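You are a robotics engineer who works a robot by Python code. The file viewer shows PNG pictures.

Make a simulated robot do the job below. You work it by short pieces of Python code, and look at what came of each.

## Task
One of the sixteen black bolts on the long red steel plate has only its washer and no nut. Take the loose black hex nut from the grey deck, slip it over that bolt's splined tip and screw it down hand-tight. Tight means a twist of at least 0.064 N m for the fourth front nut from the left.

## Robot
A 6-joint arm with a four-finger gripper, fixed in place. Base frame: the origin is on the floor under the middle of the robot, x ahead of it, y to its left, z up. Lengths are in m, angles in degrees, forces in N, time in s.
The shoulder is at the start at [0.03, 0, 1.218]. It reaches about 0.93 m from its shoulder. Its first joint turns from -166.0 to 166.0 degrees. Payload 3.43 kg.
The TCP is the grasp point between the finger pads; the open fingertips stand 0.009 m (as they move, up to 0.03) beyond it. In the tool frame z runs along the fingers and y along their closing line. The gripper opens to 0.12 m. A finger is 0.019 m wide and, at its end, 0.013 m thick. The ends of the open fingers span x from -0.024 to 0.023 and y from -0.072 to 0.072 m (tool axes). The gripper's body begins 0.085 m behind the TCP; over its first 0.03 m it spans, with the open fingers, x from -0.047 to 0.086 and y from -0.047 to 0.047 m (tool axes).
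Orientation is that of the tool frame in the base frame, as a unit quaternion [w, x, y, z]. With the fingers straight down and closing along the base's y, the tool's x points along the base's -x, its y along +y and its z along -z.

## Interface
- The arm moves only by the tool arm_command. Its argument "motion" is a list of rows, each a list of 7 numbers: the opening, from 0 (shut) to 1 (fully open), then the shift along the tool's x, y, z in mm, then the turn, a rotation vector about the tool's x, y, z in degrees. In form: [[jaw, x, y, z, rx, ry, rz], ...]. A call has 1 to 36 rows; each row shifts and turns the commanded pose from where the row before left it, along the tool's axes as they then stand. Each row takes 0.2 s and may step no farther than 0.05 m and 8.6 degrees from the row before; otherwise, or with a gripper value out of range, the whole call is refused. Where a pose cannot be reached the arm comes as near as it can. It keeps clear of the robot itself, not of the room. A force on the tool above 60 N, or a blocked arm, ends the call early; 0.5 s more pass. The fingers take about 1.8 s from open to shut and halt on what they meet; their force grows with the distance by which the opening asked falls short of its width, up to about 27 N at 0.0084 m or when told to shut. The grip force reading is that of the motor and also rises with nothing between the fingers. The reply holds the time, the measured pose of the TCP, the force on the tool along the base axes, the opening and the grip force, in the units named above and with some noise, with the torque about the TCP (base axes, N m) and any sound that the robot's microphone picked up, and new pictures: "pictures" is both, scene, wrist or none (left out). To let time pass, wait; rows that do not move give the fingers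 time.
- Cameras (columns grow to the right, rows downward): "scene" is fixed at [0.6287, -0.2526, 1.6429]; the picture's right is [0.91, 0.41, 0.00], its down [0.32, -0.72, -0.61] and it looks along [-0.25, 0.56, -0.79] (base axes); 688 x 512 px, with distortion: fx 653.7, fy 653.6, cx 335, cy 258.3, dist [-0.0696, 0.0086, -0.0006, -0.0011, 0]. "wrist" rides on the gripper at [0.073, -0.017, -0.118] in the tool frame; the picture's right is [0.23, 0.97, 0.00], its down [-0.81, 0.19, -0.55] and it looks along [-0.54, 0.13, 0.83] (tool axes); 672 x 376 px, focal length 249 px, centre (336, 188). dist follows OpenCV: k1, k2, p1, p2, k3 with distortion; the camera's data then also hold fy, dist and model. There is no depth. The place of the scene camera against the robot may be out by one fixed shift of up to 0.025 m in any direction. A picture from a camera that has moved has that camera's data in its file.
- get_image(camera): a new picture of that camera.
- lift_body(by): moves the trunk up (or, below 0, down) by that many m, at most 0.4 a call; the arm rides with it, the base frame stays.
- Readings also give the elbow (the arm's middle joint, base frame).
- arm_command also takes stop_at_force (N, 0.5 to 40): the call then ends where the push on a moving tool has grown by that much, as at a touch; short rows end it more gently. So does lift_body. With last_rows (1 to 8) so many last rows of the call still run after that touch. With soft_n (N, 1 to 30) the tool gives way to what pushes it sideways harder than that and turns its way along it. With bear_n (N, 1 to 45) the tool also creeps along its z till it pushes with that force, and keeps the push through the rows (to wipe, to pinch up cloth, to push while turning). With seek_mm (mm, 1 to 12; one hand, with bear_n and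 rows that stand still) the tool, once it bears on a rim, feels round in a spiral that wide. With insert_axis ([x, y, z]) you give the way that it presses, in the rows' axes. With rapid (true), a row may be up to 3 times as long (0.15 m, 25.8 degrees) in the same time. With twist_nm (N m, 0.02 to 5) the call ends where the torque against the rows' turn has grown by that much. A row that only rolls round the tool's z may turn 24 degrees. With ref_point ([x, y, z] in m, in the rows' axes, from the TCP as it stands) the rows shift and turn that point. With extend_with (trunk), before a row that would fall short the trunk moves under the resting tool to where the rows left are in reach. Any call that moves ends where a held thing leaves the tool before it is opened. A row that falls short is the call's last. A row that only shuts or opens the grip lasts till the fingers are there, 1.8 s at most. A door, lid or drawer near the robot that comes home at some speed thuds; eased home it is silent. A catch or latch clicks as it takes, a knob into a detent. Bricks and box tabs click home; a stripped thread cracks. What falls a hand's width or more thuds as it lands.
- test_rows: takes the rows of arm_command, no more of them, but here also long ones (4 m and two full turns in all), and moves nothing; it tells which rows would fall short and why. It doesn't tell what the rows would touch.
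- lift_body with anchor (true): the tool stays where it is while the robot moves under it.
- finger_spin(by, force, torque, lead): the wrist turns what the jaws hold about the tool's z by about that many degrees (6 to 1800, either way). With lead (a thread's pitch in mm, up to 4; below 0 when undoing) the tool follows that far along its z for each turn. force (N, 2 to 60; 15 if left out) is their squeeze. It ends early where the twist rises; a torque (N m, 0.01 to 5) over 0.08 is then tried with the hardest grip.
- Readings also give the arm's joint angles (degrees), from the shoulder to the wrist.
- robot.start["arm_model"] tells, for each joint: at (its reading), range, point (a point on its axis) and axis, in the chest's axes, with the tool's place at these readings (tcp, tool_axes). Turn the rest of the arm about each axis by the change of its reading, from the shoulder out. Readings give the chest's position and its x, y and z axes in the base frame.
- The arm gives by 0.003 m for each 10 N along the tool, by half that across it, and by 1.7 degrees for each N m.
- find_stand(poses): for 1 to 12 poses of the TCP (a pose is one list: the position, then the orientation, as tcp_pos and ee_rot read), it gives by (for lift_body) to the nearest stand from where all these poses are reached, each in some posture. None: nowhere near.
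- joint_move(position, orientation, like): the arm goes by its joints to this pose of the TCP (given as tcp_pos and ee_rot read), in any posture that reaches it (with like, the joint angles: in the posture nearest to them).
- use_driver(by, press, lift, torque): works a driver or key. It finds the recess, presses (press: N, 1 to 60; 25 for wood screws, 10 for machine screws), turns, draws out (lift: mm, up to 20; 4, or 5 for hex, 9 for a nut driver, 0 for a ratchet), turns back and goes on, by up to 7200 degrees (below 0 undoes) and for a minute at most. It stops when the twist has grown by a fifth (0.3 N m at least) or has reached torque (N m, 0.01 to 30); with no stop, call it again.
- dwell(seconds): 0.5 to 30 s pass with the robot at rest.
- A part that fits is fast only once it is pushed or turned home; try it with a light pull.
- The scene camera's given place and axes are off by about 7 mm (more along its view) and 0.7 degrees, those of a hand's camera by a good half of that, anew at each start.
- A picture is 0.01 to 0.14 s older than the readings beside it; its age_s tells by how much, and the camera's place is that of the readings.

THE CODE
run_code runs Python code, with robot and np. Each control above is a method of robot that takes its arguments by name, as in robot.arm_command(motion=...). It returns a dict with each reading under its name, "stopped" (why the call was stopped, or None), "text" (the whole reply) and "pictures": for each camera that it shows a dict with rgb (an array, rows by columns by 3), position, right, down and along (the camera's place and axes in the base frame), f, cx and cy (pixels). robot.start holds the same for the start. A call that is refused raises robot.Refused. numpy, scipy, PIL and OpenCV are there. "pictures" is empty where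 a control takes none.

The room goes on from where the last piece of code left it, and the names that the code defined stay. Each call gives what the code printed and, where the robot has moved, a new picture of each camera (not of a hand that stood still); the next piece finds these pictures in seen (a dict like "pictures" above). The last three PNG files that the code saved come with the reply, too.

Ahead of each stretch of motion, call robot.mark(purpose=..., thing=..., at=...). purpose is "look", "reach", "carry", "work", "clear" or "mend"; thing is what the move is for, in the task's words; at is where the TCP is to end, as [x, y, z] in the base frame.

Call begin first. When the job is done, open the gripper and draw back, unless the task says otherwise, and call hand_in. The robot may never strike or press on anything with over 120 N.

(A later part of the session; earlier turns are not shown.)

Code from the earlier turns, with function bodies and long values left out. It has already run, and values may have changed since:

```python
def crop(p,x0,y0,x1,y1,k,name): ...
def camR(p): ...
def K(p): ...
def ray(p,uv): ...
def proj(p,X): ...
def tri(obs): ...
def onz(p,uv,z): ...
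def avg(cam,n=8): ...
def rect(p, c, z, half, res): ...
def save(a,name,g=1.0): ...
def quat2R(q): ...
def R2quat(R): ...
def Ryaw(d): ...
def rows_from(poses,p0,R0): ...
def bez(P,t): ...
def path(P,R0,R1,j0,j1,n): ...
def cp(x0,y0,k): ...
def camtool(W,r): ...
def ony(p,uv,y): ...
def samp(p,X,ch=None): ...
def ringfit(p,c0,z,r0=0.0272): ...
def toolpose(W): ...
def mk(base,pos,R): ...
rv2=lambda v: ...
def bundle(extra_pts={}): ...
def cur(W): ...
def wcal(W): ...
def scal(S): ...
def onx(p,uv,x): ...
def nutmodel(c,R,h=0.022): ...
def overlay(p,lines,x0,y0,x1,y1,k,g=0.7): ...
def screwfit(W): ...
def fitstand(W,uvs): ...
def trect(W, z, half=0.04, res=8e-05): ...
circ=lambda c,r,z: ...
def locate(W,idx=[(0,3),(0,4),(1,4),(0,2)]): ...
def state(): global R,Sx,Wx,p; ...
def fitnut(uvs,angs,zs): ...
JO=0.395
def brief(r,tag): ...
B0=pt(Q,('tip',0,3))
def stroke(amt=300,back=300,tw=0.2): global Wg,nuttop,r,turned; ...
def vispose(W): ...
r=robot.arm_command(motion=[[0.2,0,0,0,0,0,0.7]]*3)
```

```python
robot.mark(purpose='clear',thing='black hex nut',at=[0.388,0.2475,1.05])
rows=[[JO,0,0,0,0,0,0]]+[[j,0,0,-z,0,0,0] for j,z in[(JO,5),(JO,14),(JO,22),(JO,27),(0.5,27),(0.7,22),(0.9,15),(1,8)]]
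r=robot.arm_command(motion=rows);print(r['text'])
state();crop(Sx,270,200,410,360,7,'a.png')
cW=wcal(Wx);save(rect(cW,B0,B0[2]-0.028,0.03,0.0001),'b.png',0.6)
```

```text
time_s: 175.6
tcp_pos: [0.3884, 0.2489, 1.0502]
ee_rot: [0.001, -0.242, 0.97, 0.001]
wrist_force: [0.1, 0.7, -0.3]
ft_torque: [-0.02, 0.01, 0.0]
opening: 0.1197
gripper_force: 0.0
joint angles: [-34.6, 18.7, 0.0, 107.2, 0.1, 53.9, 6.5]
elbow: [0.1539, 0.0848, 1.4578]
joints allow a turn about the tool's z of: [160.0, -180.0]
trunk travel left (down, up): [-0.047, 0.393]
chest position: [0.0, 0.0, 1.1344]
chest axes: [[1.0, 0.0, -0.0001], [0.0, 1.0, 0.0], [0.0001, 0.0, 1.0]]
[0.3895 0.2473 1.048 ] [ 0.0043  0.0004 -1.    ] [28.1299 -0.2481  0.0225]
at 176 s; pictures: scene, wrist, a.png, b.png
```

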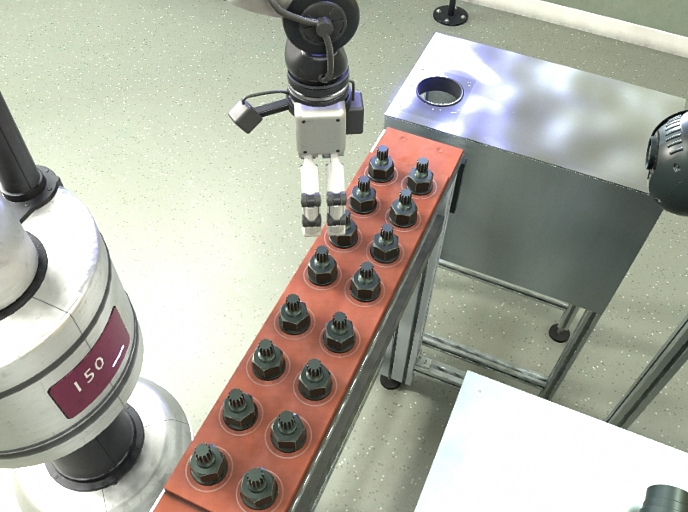

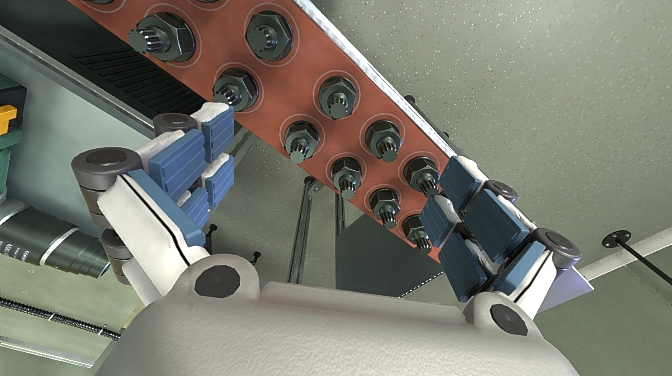

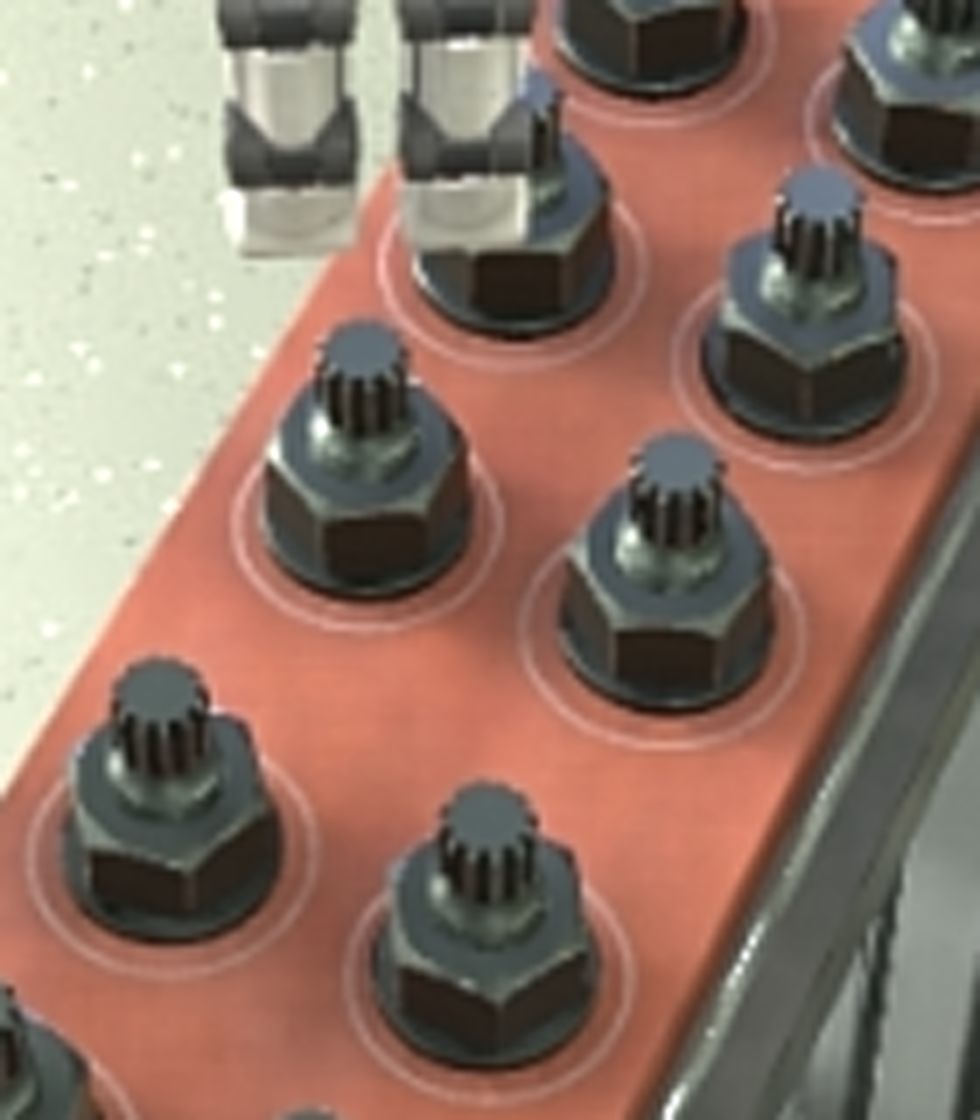

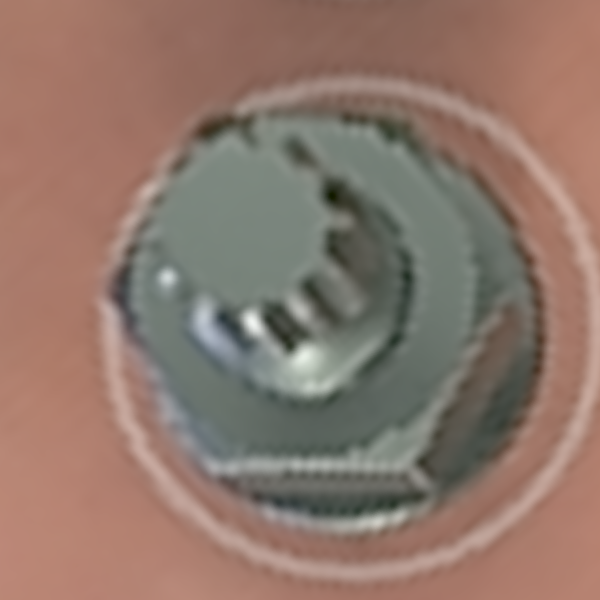

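Request:
hand_in()

```text
Handed in.
```

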